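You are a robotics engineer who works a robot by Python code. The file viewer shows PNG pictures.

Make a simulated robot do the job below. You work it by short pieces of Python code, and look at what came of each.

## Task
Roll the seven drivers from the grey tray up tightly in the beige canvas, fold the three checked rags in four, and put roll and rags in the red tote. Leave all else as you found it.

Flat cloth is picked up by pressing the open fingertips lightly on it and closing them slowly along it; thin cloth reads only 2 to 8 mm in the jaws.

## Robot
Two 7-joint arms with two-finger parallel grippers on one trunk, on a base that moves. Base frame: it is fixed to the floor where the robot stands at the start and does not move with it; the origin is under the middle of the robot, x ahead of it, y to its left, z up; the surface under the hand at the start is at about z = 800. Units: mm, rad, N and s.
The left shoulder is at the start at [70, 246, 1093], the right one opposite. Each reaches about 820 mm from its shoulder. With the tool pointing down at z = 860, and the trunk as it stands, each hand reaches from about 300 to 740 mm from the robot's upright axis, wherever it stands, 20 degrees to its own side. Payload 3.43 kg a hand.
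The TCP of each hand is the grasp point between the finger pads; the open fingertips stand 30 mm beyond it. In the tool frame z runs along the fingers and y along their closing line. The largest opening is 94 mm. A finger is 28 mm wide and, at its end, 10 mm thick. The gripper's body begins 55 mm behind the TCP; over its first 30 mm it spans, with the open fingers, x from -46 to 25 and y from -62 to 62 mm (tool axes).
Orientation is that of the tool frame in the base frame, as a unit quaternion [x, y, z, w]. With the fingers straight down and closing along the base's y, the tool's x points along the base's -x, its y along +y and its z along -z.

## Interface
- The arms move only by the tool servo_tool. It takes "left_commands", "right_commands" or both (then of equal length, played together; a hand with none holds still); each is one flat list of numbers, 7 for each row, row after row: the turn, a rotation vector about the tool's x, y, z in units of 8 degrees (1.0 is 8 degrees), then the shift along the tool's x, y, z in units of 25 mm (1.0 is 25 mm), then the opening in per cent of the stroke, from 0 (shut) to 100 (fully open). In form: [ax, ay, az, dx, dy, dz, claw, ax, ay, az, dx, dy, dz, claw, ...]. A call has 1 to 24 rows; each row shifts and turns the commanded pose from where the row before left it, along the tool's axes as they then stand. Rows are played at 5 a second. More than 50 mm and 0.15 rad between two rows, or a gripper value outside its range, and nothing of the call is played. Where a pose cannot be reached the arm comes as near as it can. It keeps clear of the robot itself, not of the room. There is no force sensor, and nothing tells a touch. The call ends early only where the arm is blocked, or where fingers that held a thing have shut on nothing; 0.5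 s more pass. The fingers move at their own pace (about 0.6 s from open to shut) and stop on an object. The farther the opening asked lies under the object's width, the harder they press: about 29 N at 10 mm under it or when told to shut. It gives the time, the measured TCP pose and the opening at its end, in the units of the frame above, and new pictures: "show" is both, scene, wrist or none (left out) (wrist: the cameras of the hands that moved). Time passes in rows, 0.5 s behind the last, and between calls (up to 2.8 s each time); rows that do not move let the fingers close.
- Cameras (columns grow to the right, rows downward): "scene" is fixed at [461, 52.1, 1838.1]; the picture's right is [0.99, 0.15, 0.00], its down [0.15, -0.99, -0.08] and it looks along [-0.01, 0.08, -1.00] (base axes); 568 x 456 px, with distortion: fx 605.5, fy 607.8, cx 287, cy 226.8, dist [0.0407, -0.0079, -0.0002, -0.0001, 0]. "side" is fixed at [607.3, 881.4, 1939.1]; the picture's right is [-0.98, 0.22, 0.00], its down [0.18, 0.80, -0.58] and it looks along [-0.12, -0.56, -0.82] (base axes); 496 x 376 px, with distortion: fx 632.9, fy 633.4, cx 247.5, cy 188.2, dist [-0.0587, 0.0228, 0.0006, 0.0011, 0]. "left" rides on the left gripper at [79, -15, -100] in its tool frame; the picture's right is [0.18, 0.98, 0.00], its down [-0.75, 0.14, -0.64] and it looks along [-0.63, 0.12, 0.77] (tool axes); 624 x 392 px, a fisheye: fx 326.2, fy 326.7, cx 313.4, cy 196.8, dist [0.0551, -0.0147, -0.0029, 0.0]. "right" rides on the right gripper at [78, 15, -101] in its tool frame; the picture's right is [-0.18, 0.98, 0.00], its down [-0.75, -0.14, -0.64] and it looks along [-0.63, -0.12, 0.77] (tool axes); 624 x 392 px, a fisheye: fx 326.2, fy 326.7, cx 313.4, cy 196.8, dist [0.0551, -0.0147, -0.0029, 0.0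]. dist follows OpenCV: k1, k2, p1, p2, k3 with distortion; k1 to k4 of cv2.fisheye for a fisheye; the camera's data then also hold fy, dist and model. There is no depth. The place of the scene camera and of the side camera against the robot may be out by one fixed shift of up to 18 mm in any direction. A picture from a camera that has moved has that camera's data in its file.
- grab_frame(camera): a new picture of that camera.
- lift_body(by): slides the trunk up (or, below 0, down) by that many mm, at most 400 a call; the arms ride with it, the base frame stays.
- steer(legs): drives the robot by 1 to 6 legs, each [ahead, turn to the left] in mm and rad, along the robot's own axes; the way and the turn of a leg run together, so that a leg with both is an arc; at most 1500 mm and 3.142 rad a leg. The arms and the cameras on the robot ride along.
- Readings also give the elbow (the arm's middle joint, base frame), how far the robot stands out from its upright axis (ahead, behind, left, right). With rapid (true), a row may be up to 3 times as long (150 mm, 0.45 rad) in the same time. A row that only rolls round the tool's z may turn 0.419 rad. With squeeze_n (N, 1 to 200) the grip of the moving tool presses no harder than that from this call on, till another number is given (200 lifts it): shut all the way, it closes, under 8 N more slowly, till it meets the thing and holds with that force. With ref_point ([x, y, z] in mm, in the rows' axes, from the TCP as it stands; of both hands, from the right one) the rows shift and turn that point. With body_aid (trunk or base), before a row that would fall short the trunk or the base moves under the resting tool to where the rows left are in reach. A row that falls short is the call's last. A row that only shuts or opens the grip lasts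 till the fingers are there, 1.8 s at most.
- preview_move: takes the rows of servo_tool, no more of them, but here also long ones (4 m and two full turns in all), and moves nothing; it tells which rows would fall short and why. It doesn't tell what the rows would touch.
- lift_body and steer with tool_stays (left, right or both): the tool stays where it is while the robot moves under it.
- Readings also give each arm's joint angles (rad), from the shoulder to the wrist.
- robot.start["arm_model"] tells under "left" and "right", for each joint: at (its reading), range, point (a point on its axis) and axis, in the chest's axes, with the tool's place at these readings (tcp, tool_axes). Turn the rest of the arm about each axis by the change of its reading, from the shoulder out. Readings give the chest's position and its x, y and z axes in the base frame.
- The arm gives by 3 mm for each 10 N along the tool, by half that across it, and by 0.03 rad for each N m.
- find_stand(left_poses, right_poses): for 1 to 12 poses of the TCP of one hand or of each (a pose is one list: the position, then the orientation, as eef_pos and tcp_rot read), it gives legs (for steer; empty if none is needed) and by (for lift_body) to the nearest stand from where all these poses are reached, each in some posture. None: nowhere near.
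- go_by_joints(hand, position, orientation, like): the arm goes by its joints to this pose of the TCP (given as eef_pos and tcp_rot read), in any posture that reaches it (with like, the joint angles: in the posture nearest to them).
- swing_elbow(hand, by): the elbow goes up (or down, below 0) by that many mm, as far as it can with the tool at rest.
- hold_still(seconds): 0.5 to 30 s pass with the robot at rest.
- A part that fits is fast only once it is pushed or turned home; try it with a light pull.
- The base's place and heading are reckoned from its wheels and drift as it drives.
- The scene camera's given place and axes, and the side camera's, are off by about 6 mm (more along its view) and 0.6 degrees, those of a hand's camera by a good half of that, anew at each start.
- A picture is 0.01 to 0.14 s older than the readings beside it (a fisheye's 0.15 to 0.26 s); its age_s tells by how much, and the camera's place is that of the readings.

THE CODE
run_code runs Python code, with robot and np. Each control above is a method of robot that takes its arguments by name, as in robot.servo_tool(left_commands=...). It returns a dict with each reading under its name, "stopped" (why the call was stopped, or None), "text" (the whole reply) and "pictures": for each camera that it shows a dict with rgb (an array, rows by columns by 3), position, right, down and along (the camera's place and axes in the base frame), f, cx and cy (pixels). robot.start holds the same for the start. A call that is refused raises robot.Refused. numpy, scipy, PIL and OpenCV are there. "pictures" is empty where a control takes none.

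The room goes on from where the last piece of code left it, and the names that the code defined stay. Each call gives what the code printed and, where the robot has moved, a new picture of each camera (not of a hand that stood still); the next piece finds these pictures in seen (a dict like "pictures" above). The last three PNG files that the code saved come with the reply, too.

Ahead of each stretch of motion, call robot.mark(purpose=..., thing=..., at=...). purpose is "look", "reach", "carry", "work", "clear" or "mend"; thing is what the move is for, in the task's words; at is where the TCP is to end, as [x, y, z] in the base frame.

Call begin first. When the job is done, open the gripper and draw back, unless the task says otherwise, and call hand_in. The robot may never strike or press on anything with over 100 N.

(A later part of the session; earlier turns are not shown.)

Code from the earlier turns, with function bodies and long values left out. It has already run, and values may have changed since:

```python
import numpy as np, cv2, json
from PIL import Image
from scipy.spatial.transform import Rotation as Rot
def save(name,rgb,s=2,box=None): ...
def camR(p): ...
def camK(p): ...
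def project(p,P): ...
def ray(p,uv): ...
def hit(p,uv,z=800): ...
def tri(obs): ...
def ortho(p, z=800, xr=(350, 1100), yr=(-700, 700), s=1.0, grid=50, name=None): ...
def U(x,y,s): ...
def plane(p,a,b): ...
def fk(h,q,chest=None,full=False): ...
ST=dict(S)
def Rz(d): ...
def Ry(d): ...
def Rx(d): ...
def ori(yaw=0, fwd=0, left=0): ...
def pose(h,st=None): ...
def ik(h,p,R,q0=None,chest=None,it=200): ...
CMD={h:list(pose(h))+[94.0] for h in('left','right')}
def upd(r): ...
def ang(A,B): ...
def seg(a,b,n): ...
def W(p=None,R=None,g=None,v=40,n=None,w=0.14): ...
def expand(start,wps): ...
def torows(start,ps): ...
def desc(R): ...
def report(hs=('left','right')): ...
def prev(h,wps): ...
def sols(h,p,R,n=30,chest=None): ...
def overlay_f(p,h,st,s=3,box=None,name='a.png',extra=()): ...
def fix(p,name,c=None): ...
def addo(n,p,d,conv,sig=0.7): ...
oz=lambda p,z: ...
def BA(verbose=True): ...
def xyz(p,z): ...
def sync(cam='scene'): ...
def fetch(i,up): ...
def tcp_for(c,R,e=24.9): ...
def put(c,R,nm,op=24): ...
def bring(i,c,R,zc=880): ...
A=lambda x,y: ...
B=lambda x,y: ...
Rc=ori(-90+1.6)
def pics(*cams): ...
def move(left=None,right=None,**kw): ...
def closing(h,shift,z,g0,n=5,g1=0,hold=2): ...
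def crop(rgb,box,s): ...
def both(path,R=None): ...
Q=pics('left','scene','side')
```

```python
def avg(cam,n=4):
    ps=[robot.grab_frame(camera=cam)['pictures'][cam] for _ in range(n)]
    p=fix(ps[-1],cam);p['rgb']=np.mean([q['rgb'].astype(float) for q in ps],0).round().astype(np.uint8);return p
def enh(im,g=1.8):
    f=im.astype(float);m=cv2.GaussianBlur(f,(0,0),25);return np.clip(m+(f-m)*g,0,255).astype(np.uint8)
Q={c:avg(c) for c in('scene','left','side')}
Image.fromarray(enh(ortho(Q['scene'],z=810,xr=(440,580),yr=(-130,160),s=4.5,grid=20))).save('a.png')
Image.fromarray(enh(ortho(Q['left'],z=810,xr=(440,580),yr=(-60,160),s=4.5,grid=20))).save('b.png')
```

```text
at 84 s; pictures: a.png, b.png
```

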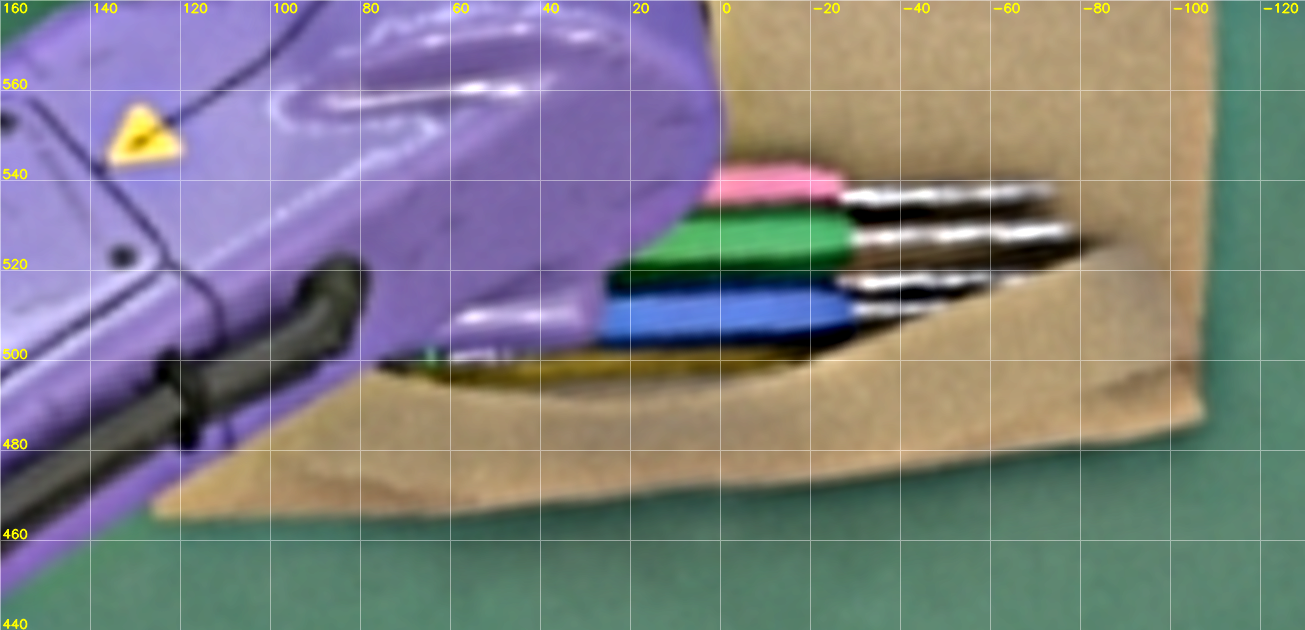

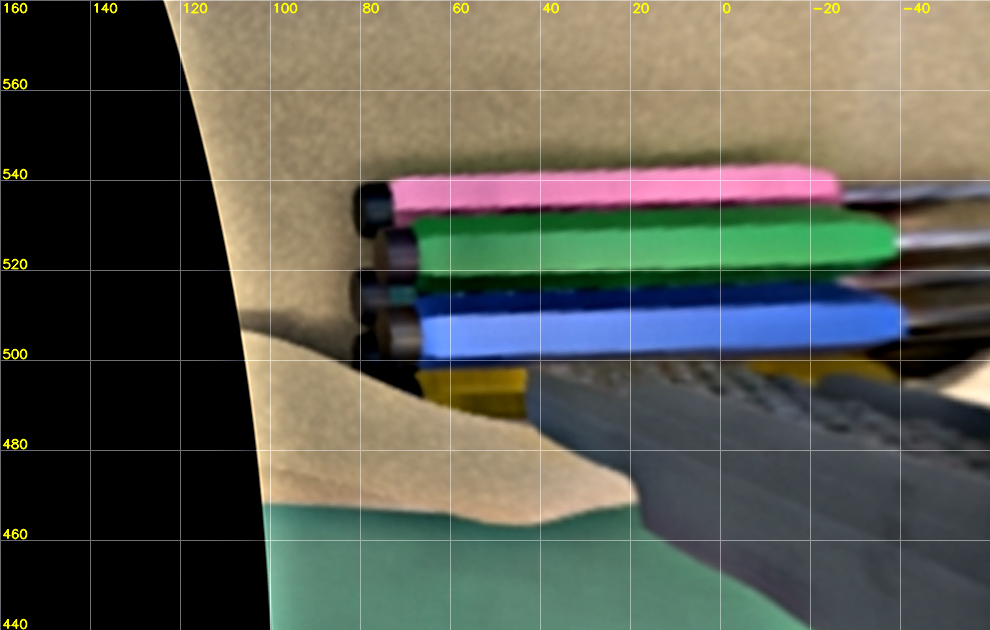

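```python
def tip2tcp(p,R): return np.array(p,float)-30*R[:,2]
R15=Rz(1.6)@ori(-90,12)
robot.mark(purpose='mend',thing='near flap of the canvas',at=list(tip2tcp([484,22,850],R15)))
move(left=[W(tip2tcp([490,26,860],R15),R15,40,n=3),W(tip2tcp([484,22,850],R15),n=1)])
QA=Q['left'];Q={c:avg(c) for c in('scene','left')}
Image.fromarray(enh(crop(Q['left']['rgb'],(180,0,460,250),4),1.5)).save('a.png')
Image.fromarray(enh(ortho(Q['left'],z=830,xr=(440,560),yr=(-60,120),s=5,grid=10),1.5)).save('b.png')
```

```text
rows 4 t 85.2
left pos [477.1  21.1 880. ] err [-0.7 -0.7  0.7] angerr 0.008 gap 40.3 q [2.066, 0.276, 0.988, 1.819, -1.063, -1.211, 0.206] elbow [329.0, 301.0, 1215.0]
at 85 s; pictures: scene, left, side, a.png, b.png
```

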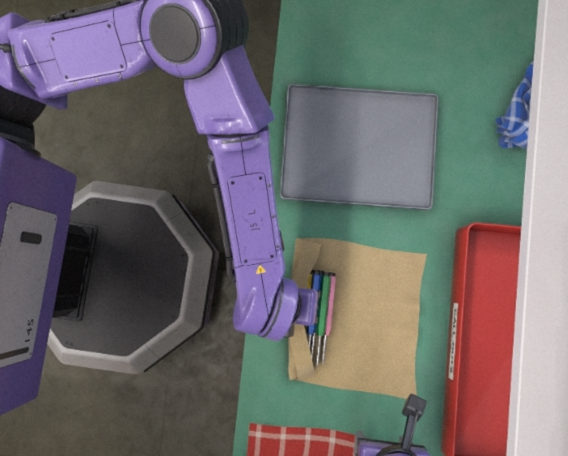

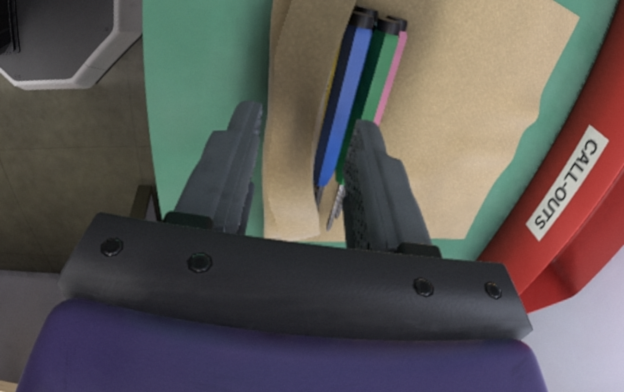

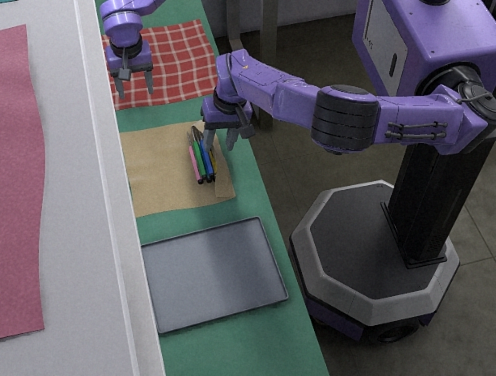

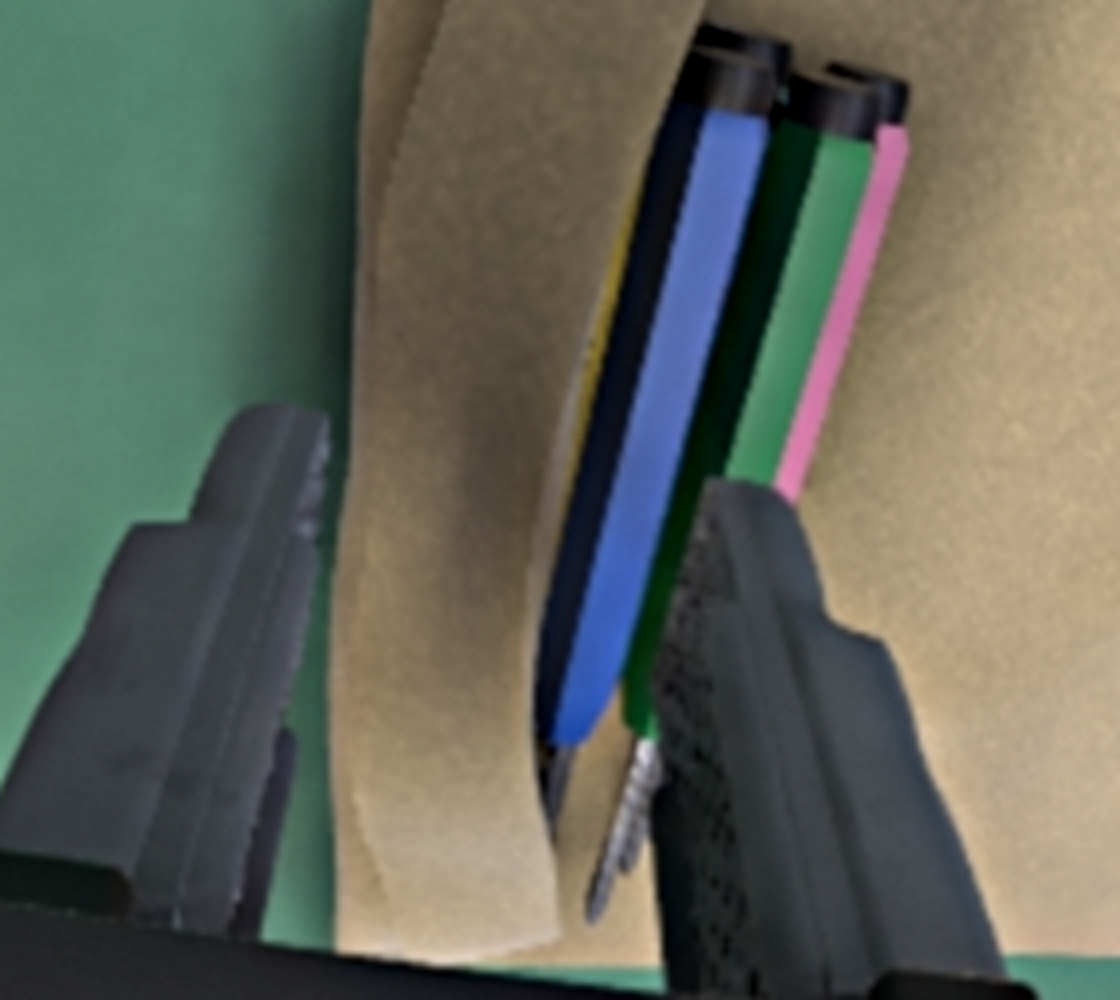

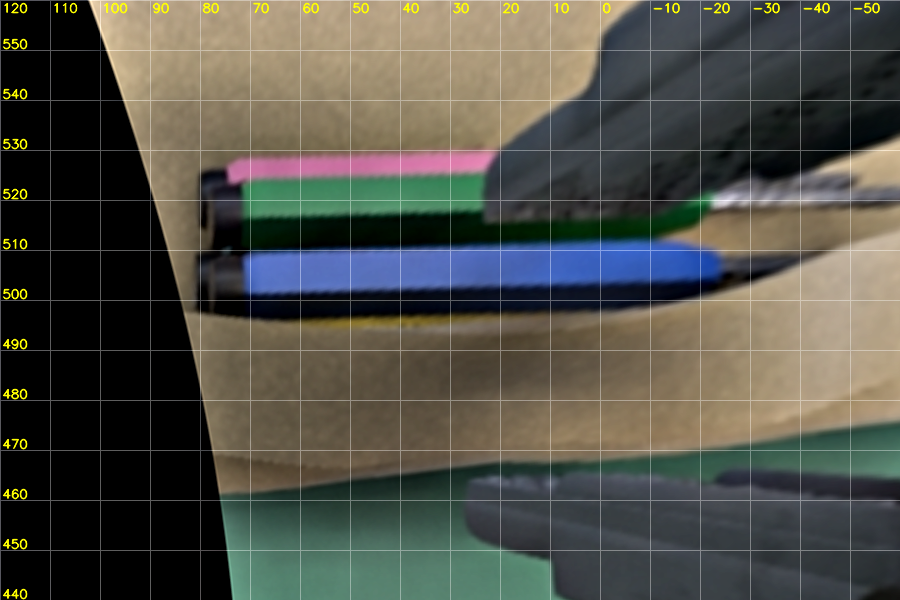

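```python
def RT(t,yaw=1.6): return Rz(yaw)@ori(-90,t)
def farfix(x,y,z,g,t,yaw=2.5):
    R=RT(t,yaw);c=-R[:,1] if R[0,1]<0 else R[:,1]
    return W(tip2tcp(np.array([x,y,z])-g/2*c,R),R,g,n=1)
robot.mark(purpose='mend',thing='near flap of the canvas',at=list(tip2tcp([500,22,834],RT(25))))
move(left=[farfix(499,22,846,38,19),farfix(500,22,836,38,25),farfix(500,22,830.5,38,25),W(n=1),
  farfix(500,22,830.5,30,25),farfix(500,22,831,23,25),farfix(500,22,832.5,16,25),farfix(500,22,833.5,9,25),farfix(500,22,834,0,25),W(n=2)])
Q={c:avg(c,2) for c in('left',)}
Image.fromarray(enh(crop(Q['left']['rgb'],(180,0,460,250),3),1.5)).save('a.png')
```

```text
rows 11 t 87.4
left pos [486.   20.7 862.7] err [-1.3 -0.7  1.5] angerr 0.007 gap 2.2 q [2.112, 0.201, 0.89, 1.913, -1.414, -1.098, 0.49] elbow [327.0, 281.0, 1226.0]
at 87 s; pictures: scene, left, side, a.png
```

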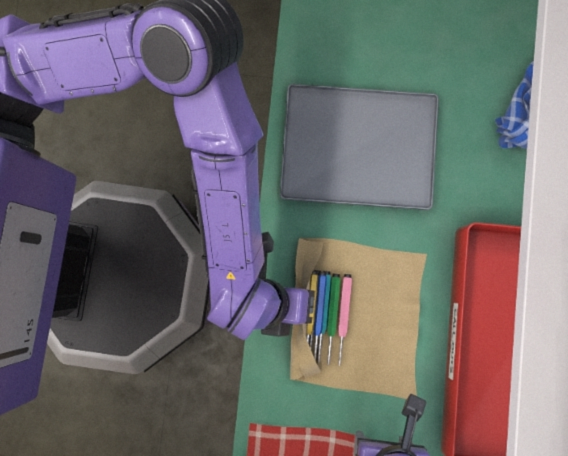

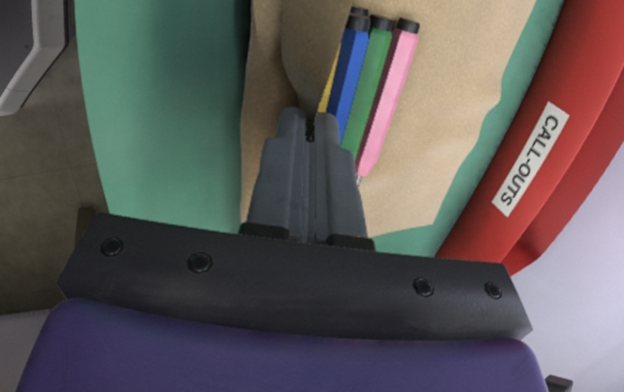

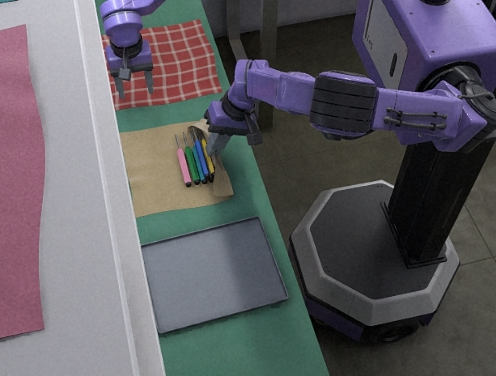

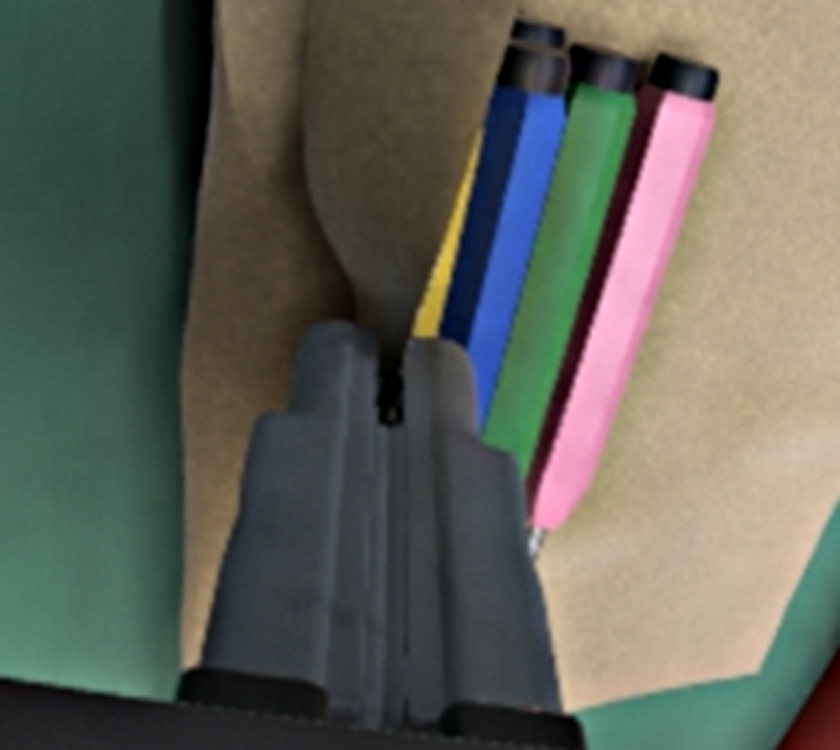

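```python
Q={c:avg(c) for c in('scene','left','side')}
Image.fromarray(enh(ortho(Q['scene'],z=812,xr=(440,720),yr=(-130,160),s=3.6,grid=20),1.4)).save('a.png')
Image.fromarray(enh(ortho(Q['side'],z=812,xr=(440,600),yr=(-130,160),s=3.6,grid=20),1.4)).save('b.png')
```

```text
at 87 s; pictures: a.png, b.png
```

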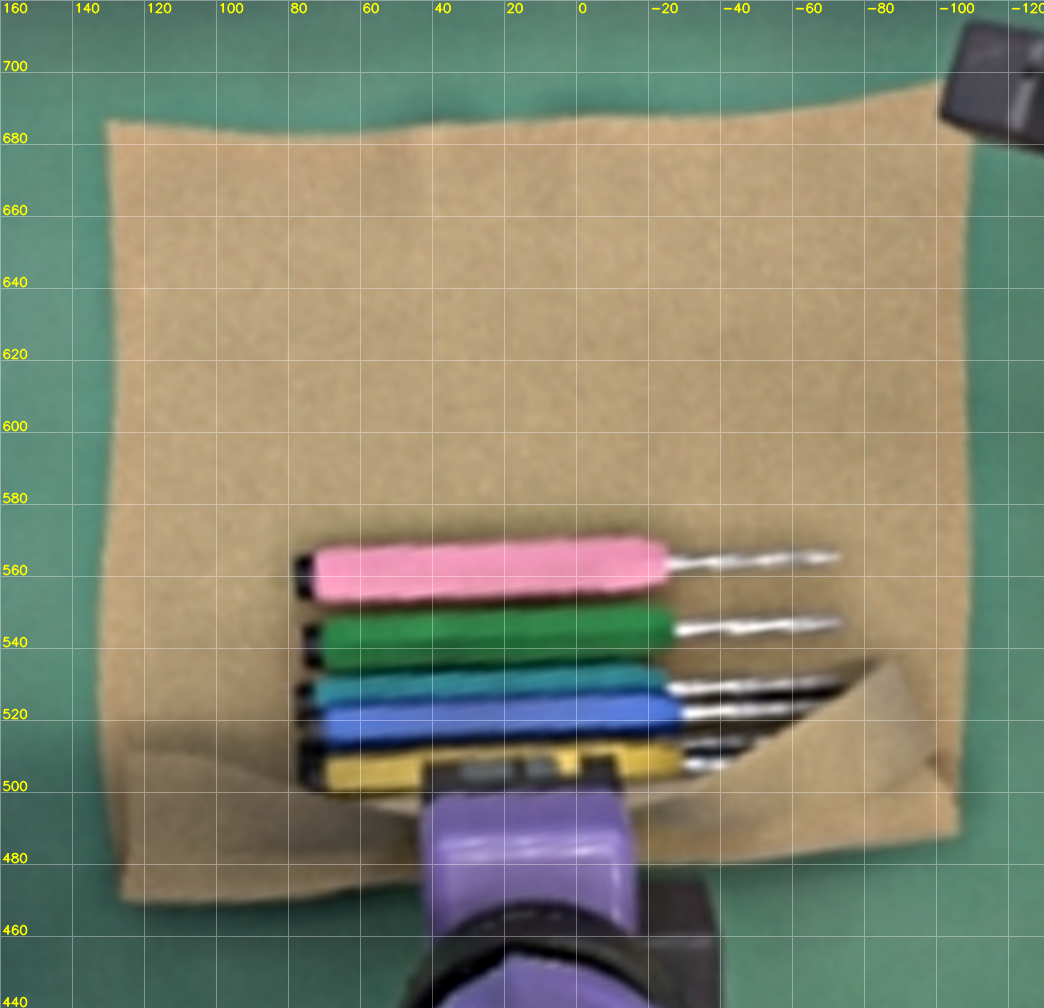

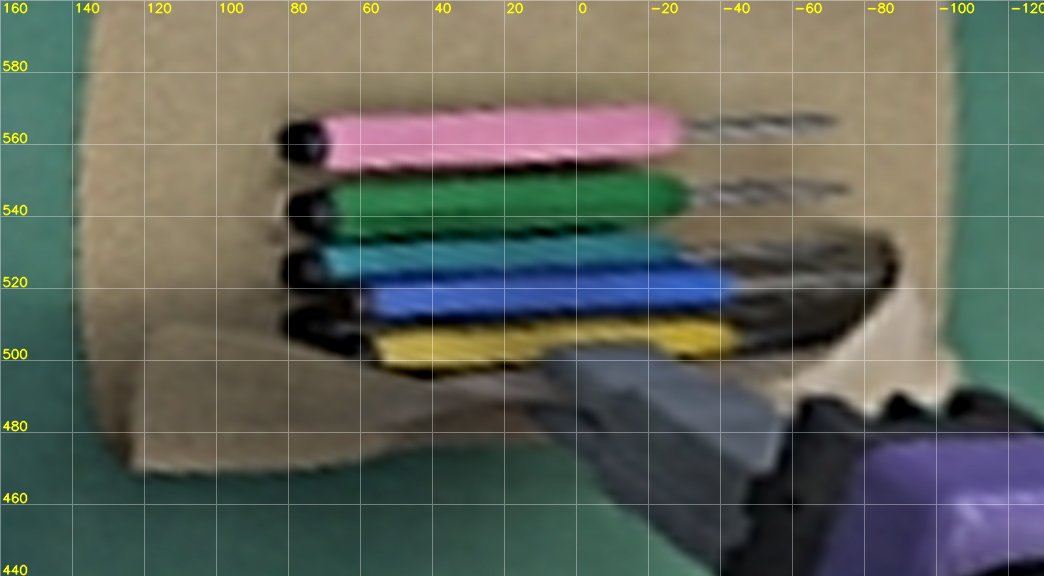

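```python
REF={'left':Q['left'],'right':avg('right',2),'st':dict(ST)}
robot.mark(purpose='reach',thing='stand closer to the bench for the roll and the tote',at=list(pose('left')[0]))
r=robot.steer(legs=[[140,0]],tool_stays='both');upd(r);print(r['text']);report()
```

```text
t: 91.0
left_eef_pos: [488.1, 21.0, 862.5]
left_tcp_rot: [0.674, 0.705, 0.159, 0.152]
left_finger_gap: 2.2
left_joint angles: [2.265, 0.122, 0.958, 2.32, -1.459, -1.166, 0.967]
left_elbow: [446.0, 258.0, 1265.0]
right_eef_pos: [641.1, -172.1, 890.7]
right_tcp_rot: [0.697, 0.717, 0.002, 0.001]
right_finger_gap: 56.0
right_joint angles: [2.267, 0.522, 0.667, 1.801, 1.794, 1.197, -1.086]
right_elbow: [426.0, -374.0, 1242.0]
trunk travel left (down, up): [-673.0, 167.0]
robot x, y, heading: [141.6, -0.8, 0.004]
stands out: [560.0, 270.0, 340.0, 450.0]
chest position: [141.6, 0.1, 1092.5]
chest axes: [[1.0, 0.0001, 0.0003], [-0.0001, 1.0, 0.0], [-0.0003, 0.0, 1.0]]
left pos [488.1  21.  862.5] err [ 0.8 -0.4  1.3] angerr 0.007 gap 2.2 q [2.265, 0.122, 0.958, 2.32, -1.459, -1.166, 0.967] elbow [446.0, 258.0, 1265.0]
right pos [ 641.1 -172.1  890.7] err [ 1.1 -0.1  0.7] angerr 0.004 gap 56.0 q [2.267, 0.522, 0.667, 1.801, 1.794, 1.197, -1.086] elbow [426.0, -374.0, 1242.0]
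at 91 s; pictures: scene, side
```

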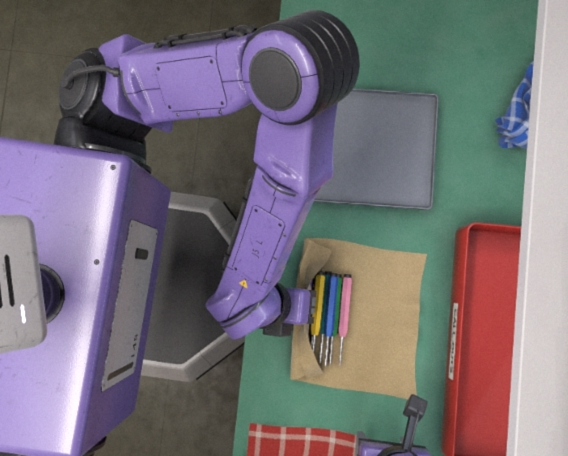

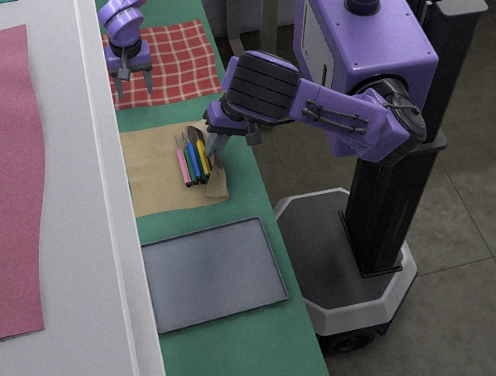

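```python
Q={c:avg(c) for c in('scene','left','right')}
def shift(pa,pb,xr,yr,z=801,s=2):
    a=ortho(pa,z=z,xr=xr,yr=yr,s=s,grid=0)[...,0].astype(np.float32);b=ortho(pb,z=z,xr=xr,yr=yr,s=s,grid=0)[...,0].astype(np.float32)
    M=np.eye(2,3,dtype=np.float32)
    cc,M=cv2.findTransformECC(cv2.GaussianBlur(a,(0,0),2),cv2.GaussianBlur(b,(0,0),2),M,cv2.MOTION_TRANSLATION)
    return round(cc,3),'dx',round(-M[1,2]/s,2),'dy',round(-M[0,2]/s,2)
print(shift(REF['right'],Q['right'],(620,670),(-260,-175)))
print(shift(REF['right'],Q['right'],(470,560),(-230,-170)))
print(shift(REF['left'],Q['left'],(640,720),(60,150)))
print(shift(Q['scene'],Q['left'],(640,720),(60,150)))
Image.fromarray(enh(ortho(Q['scene'],z=812,xr=(440,620),yr=(-130,160),s=3.6,grid=20),1.4)).save('a.png')
Image.fromarray(enh(crop(Q['left']['rgb'],(180,0,460,250),3),1.5)).save('b.png')
```

```text
(0.981, 'dx', np.float32(-1.12), 'dy', np.float32(0.3))
(0.988, 'dx', np.float32(-0.44), 'dy', np.float32(0.08))
(0.999, 'dx', np.float32(-2.1), 'dy', np.float32(-1.32))
(0.84, 'dx', np.float32(1.45), 'dy', np.float32(-9.56))
at 91 s; pictures: a.png, b.png
```

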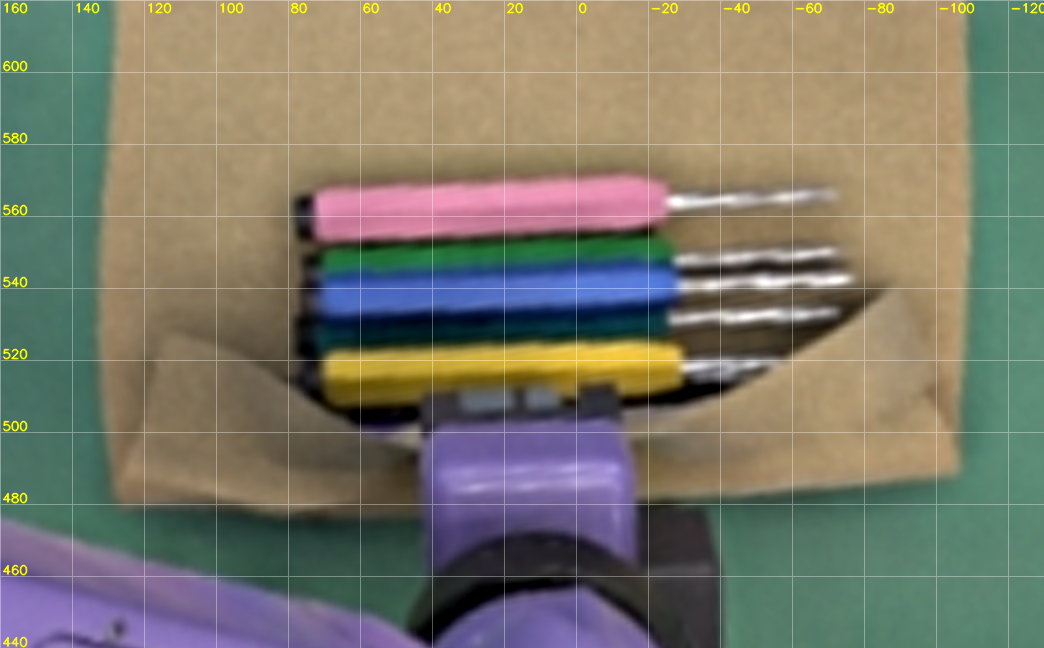

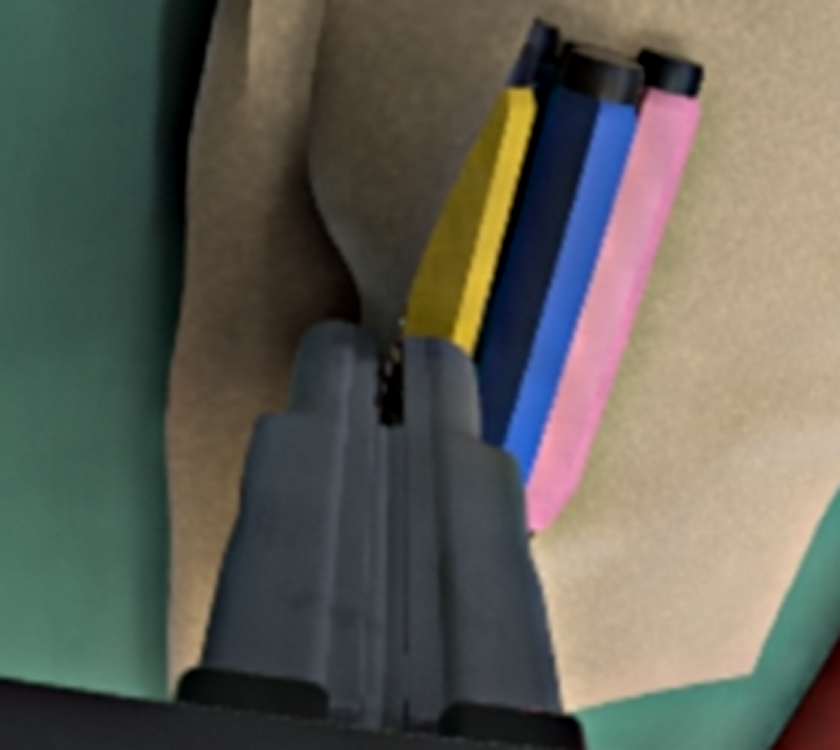

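```python
def tipW(x,y,z,t,g=None,n=1,yaw=2.5): 
    R=RT(t,yaw);return W(tip2tcp([x,y,z],R),R,g,n=n)
print(prev('left',[tipW(585,22,838,0),tipW(650,22,815,-5),tipW(595,22,810,-45)]))
robot.mark(purpose='work',thing='roll the near flap of the canvas over the drivers',at=[585,22,868])
move(left=[tipW(504,22,843,23),tipW(511,22,850,20),tipW(522,22,853,17),tipW(536,22,852,13),tipW(552,22,848,9),tipW(568,22,843,5),tipW(584,22,838,1)])
Q={c:avg(c,2) for c in('scene','left','side')}
Image.fromarray(enh(ortho(Q['side'],z=812,xr=(460,690),yr=(-130,160),s=3.2,grid=20),1.4)).save('a.png')
Image.fromarray(enh(crop(Q['left']['rgb'],(150,0,460,250),3),1.5)).save('b.png')
```

```text
every row is in reach
rows 7 t 93.0
left pos [583.7  21.8 870. ] err [ 0.2 -0.2  2. ] angerr 0.011 gap 2.1 q [2.025, 0.297, 1.018, 1.82, -0.878, -1.286, 0.157] elbow [474.0, 307.0, 1203.0]
at 93 s; pictures: scene, left, side, a.png, b.png
```

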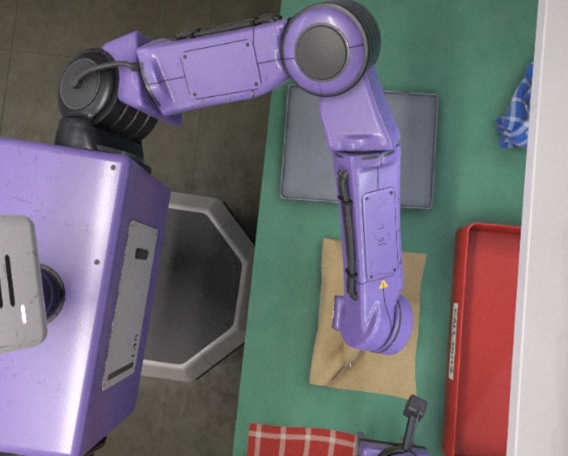

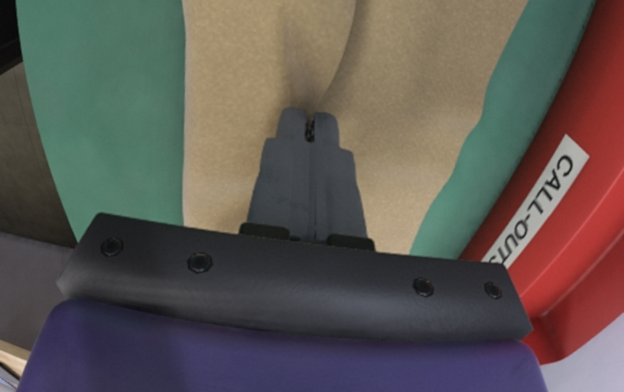

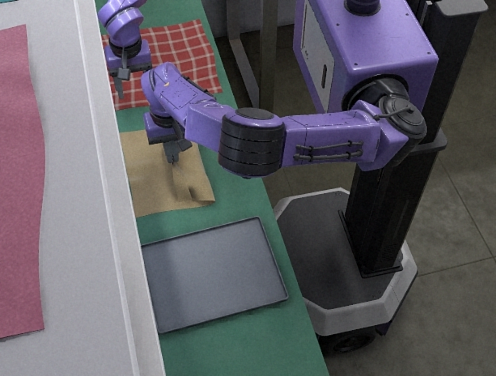

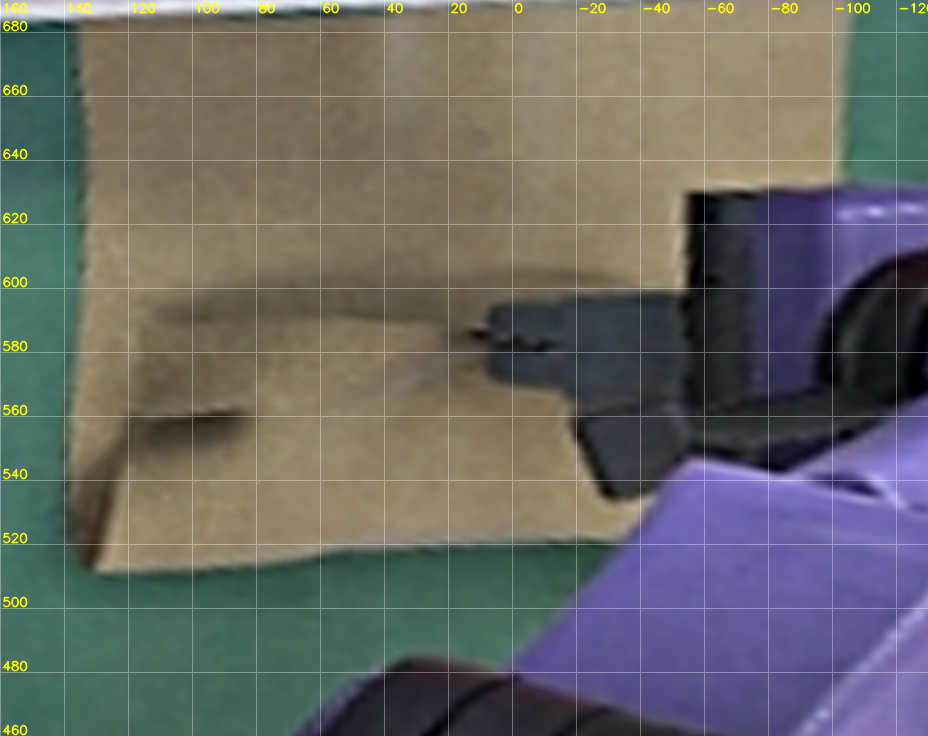

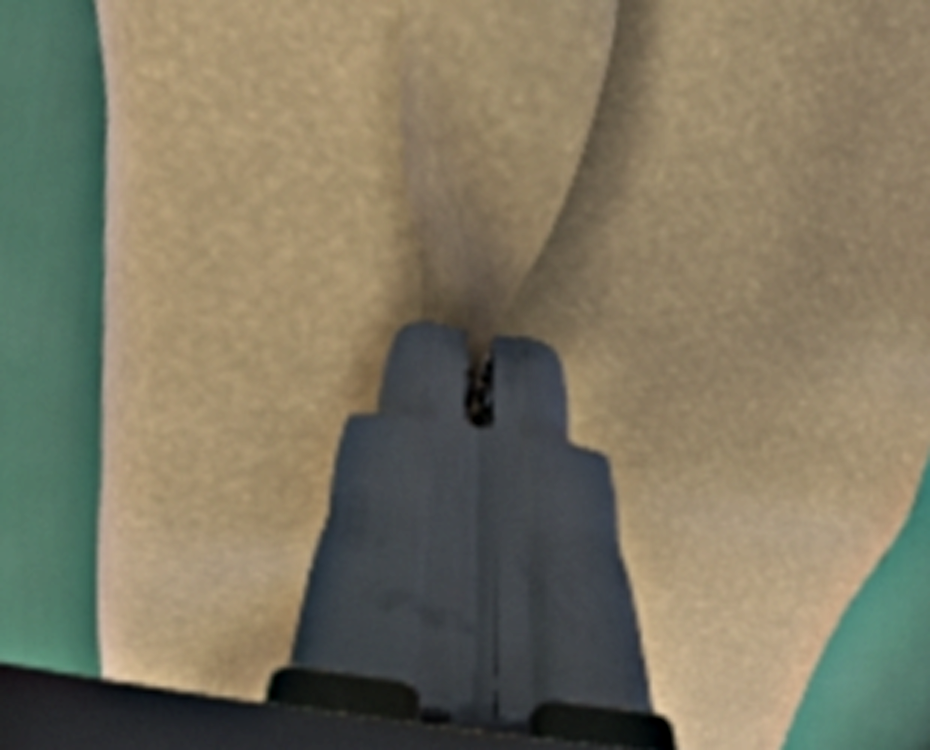

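```python
Q['scene']=avg('scene',6)
Image.fromarray(enh(ortho(Q['scene'],z=812,xr=(480,660),yr=(-130,160),s=4.5,grid=20),2.2)).save('a.png')
Image.fromarray(enh(ortho(avg('left',4),z=825,xr=(490,660),yr=(-60,110),s=4.5,grid=20),2.2)).save('b.png')
```

```text
at 93 s; pictures: a.png, b.png
```

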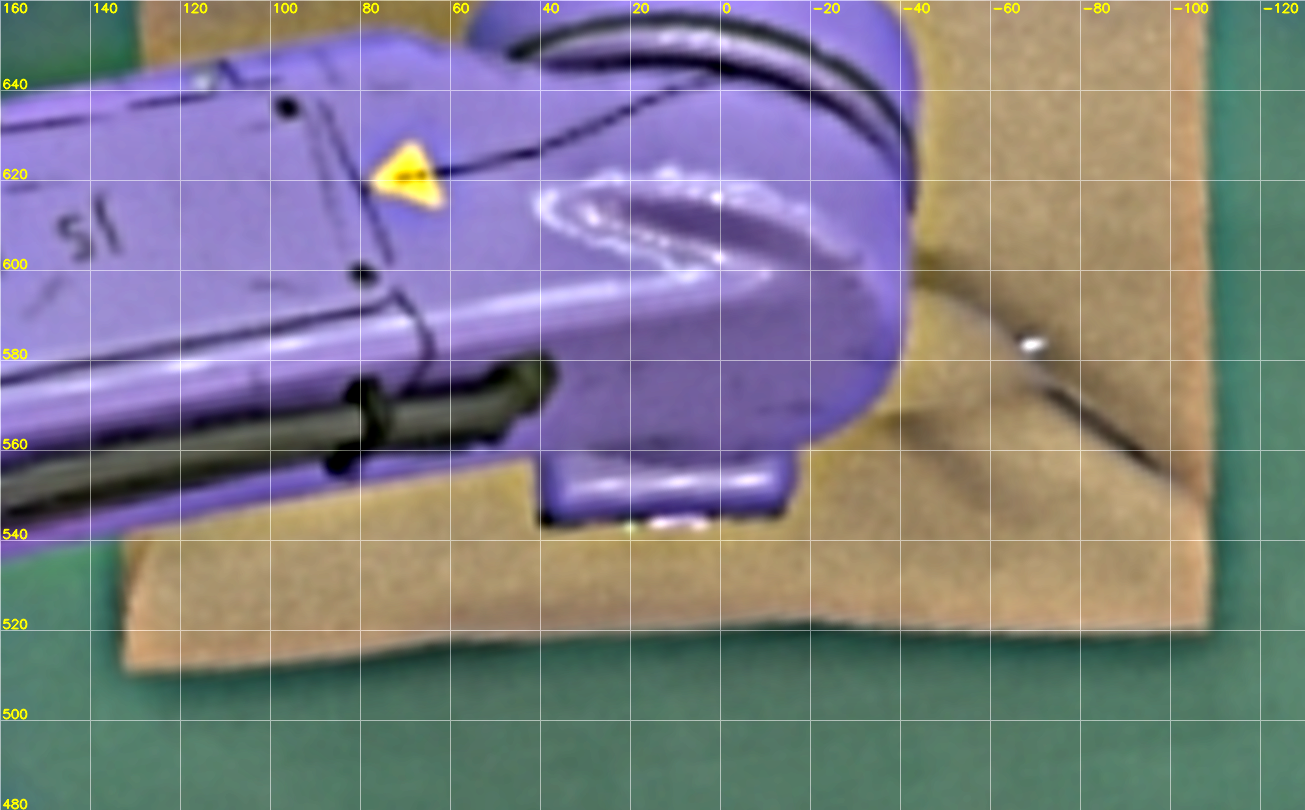

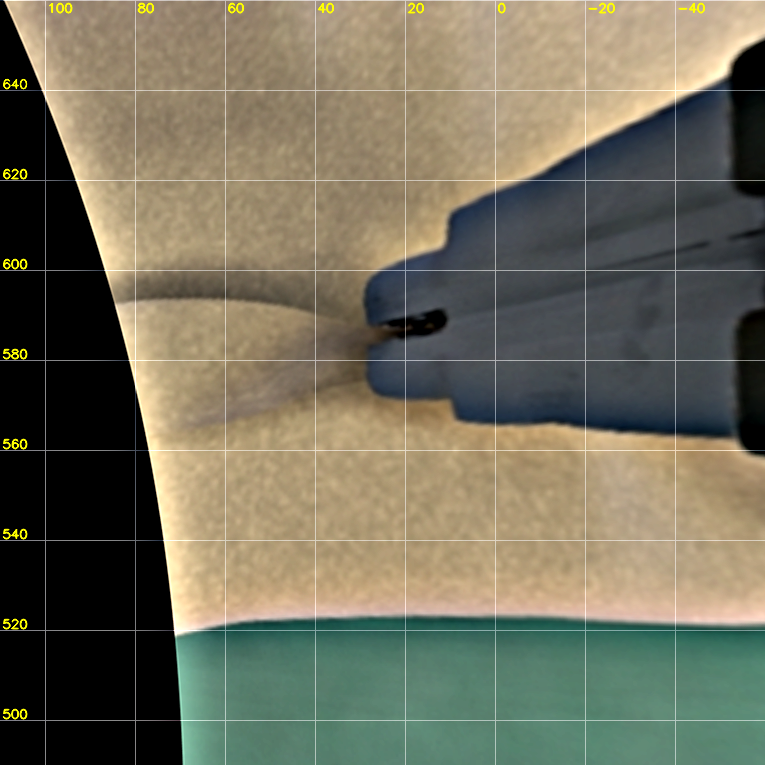

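```python
robot.mark(purpose='clear',thing='near flap of the canvas',at=[630,40,885])
move(left=[tipW(589,22,835,-5),tipW(597,22,833,-6,16),tipW(608,22,832,-4,32),tipW(624,22,834,0,48),tipW(636,35,850,0,56,yaw=2)],quiet=True)
robot.mark(purpose='reach',thing='far corners of the beige canvas',at=[653,112,831])
Rc=ori(-90+2)
move(left=[W([648,85,878],Rc,56,n=2),W([653,112,858],n=1),W([653,112,845],n=1)],
     right=[W([658,-115,878],Rc,56,n=2),W([663,-97,858],n=1),W([663,-97,845],n=1)])
Q={c:avg(c,3) for c in('scene','left','right','side')}
Image.fromarray(enh(ortho(Q['scene'],z=815,xr=(480,720),yr=(-130,160),s=3.6,grid=20),1.8)).save('a.png')
Image.fromarray(np.hstack([ortho(Q['left'],z=801,xr=(560,720),yr=(40,160),s=4,grid=20),ortho(Q['right'],z=801,xr=(560,720),yr=(-150,-30),s=4,grid=20)])).save('b.png')
```

```text
rows 4 t 96.1
left pos [654.6 111.1 847.8] err [ 1.6 -0.9  2.8] angerr 0.005 gap 55.8 q [1.923, 0.483, 0.979, 1.665, -0.901, -1.339, -0.134] elbow [469.0, 359.0, 1170.0]
right pos [664.  -97.2 845.7] err [ 1.  -0.2  0.7] angerr 0.003 gap 56.0 q [2.065, 0.298, 0.761, 1.595, 1.813, 1.154, -0.997] elbow [471.0, -312.0, 1207.9]
at 96 s; pictures: scene, right, left, side, a.png, b.png
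```

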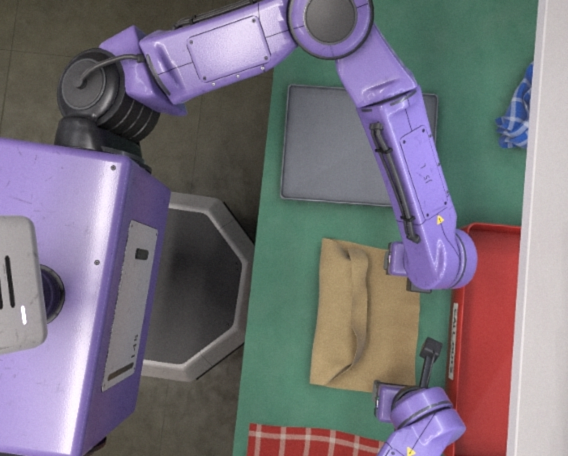

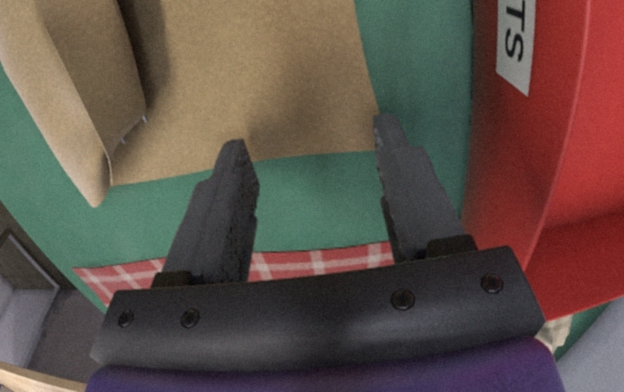

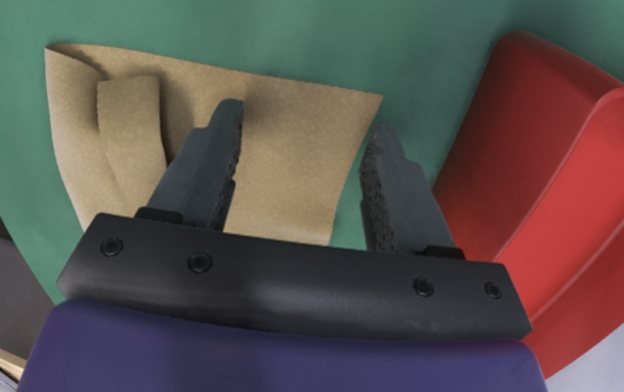

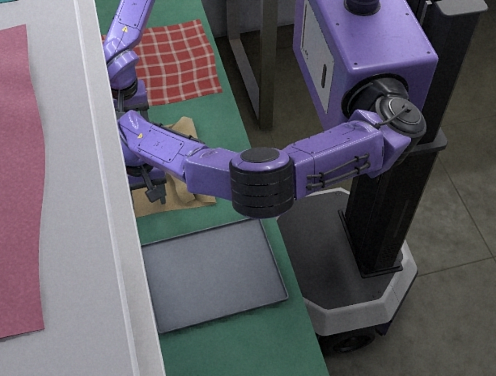

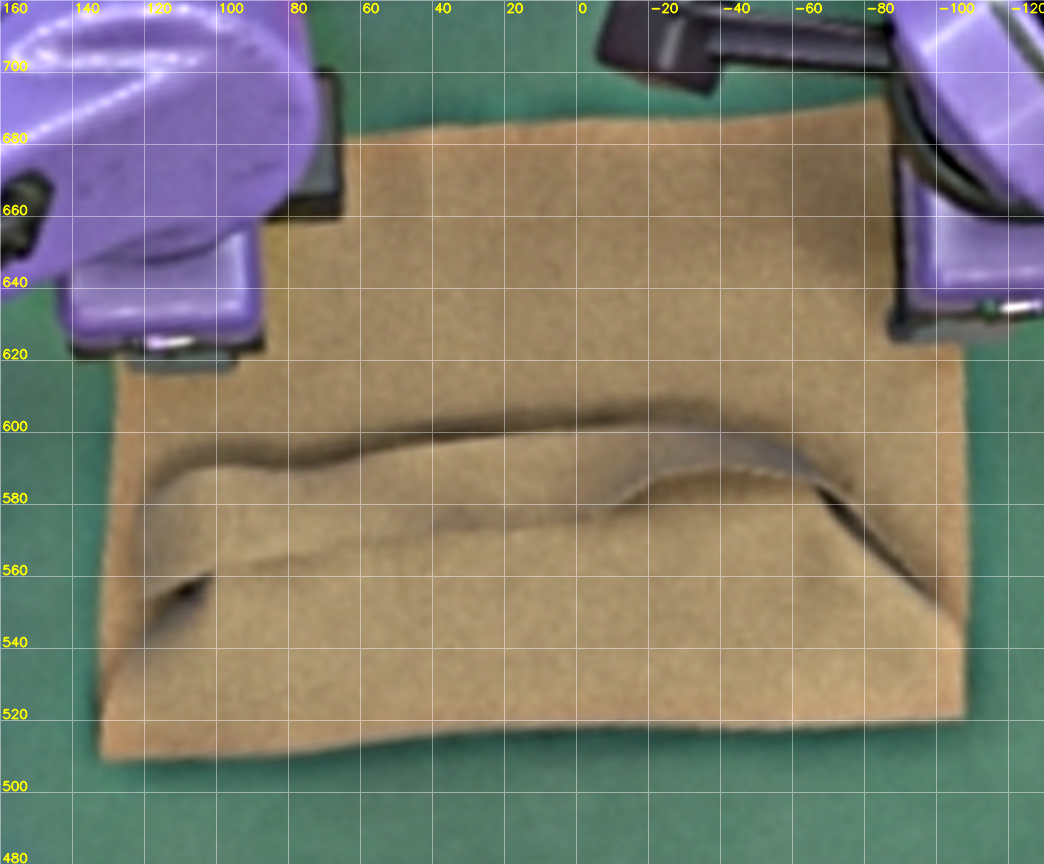

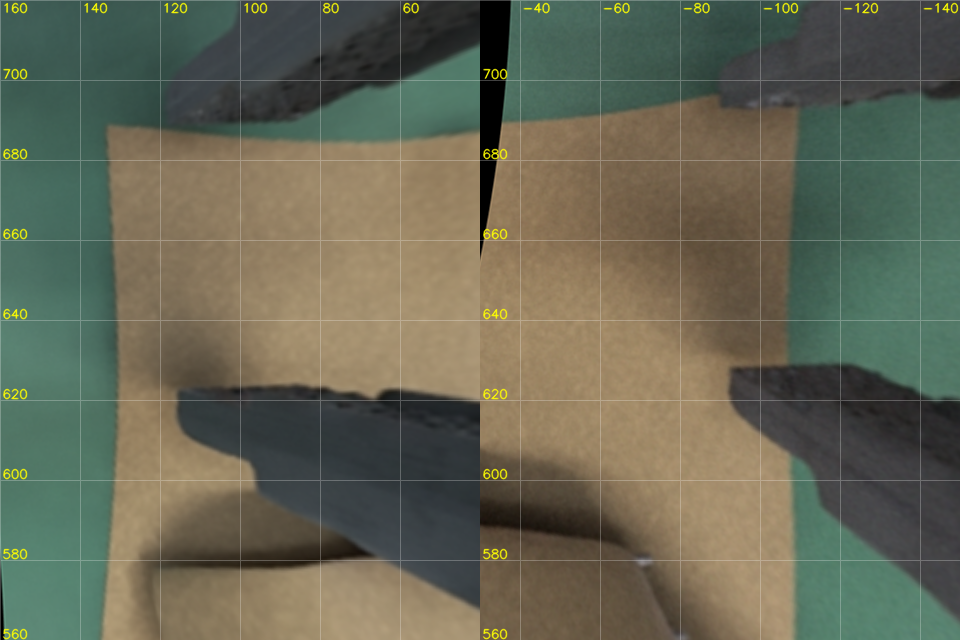

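```python
def resync(*hs,k=0.8):
    for h in hs:
        p,R=pose(h);CMD[h][0]=CMD[h][0]+k*(p-CMD[h][0])
        CMD[h][1]=CMD[h][1]@Rot.from_rotvec(0.5*Rot.from_matrix(CMD[h][1].T@R).as_rotvec()).as_matrix()
resync('left','right')
robot.mark(purpose='work',thing='pinch the far edge of the beige canvas',at=[629,113,831])
move(left=[W([651,113,836],Rc,n=1),W([651,113,831.5],n=1),W([651,113,829.6],n=1),W(n=1)],right=[W([661,-94,836],Rc,n=1),W([661,-94,831.5],n=1),W([661,-94,829.6],n=1),W(n=1)])
move(left=closing('left',[-22,0,0],829.6,56,12),right=closing('right',[-22,0,0],829.6,56,12))
```

```text
rows 4 t 96.9
left pos [650.9 113.6 831.1] err [-0.1  0.6  1.5] angerr 0.007 gap 55.7 q [1.901, 0.482, 0.958, 1.672, -0.937, -1.3, -0.134] elbow [471.1, 359.0, 1164.0]
right pos [661.8 -93.6 831. ] err [0.8 0.4 1.4] angerr 0.003 gap 56.0 q [2.033, 0.286, 0.757, 1.59, 1.799, 1.124, -0.969] elbow [475.0, -308.0, 1200.0]
rows 14 t 99.8
left pos [630.6 114.  831. ] err [1.6 1.  1.4] angerr 0.011 gap 1.9 q [1.937, 0.508, 0.934, 1.766, -0.969, -1.269, -0.084] elbow [465.0, 366.0, 1171.0]
right pos [640.6 -93.6 831. ] err [1.6 0.4 1.4] angerr 0.010 gap 1.8 q [2.07, 0.311, 0.75, 1.695, 1.772, 1.086, -0.887] elbow [470.0, -316.0, 1209.0]
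at 100 s; pictures: scene, right, left, side
```

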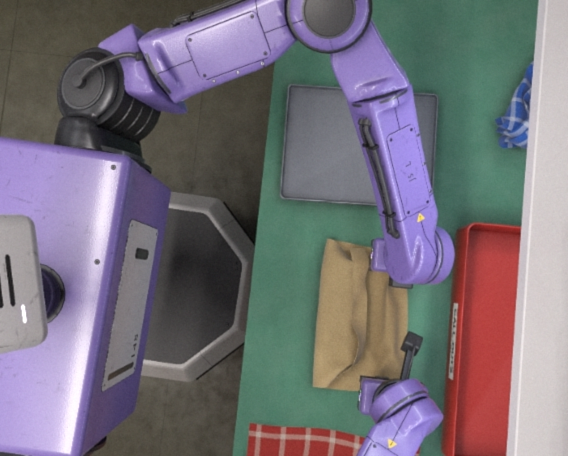

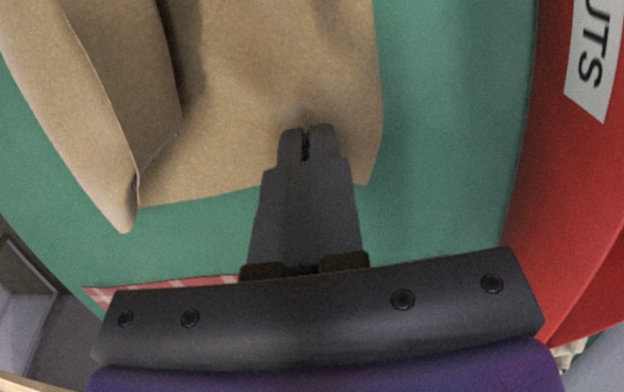

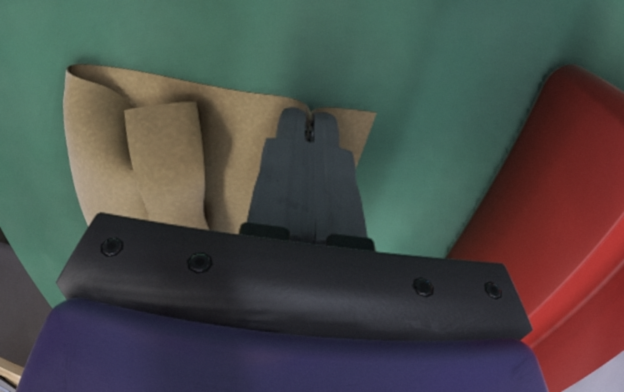

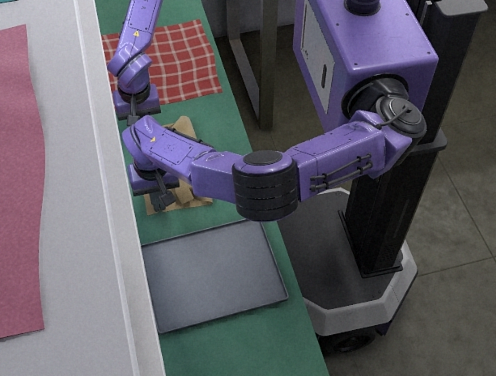

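```python
Q={c:avg(c,3) for c in('scene','left','right')}
Image.fromarray(enh(ortho(Q['scene'],z=805,xr=(480,720),yr=(-130,160),s=3.2,grid=20),1.8)).save('a.png')
Image.fromarray(enh(np.hstack([ortho(Q['left'],z=801,xr=(560,700),yr=(40,160),s=4.5,grid=20),ortho(Q['right'],z=801,xr=(560,700),yr=(-140,-20),s=4.5,grid=20)]))).save('b.png')
```

```text
at 100 s; pictures: a.png, b.png
```

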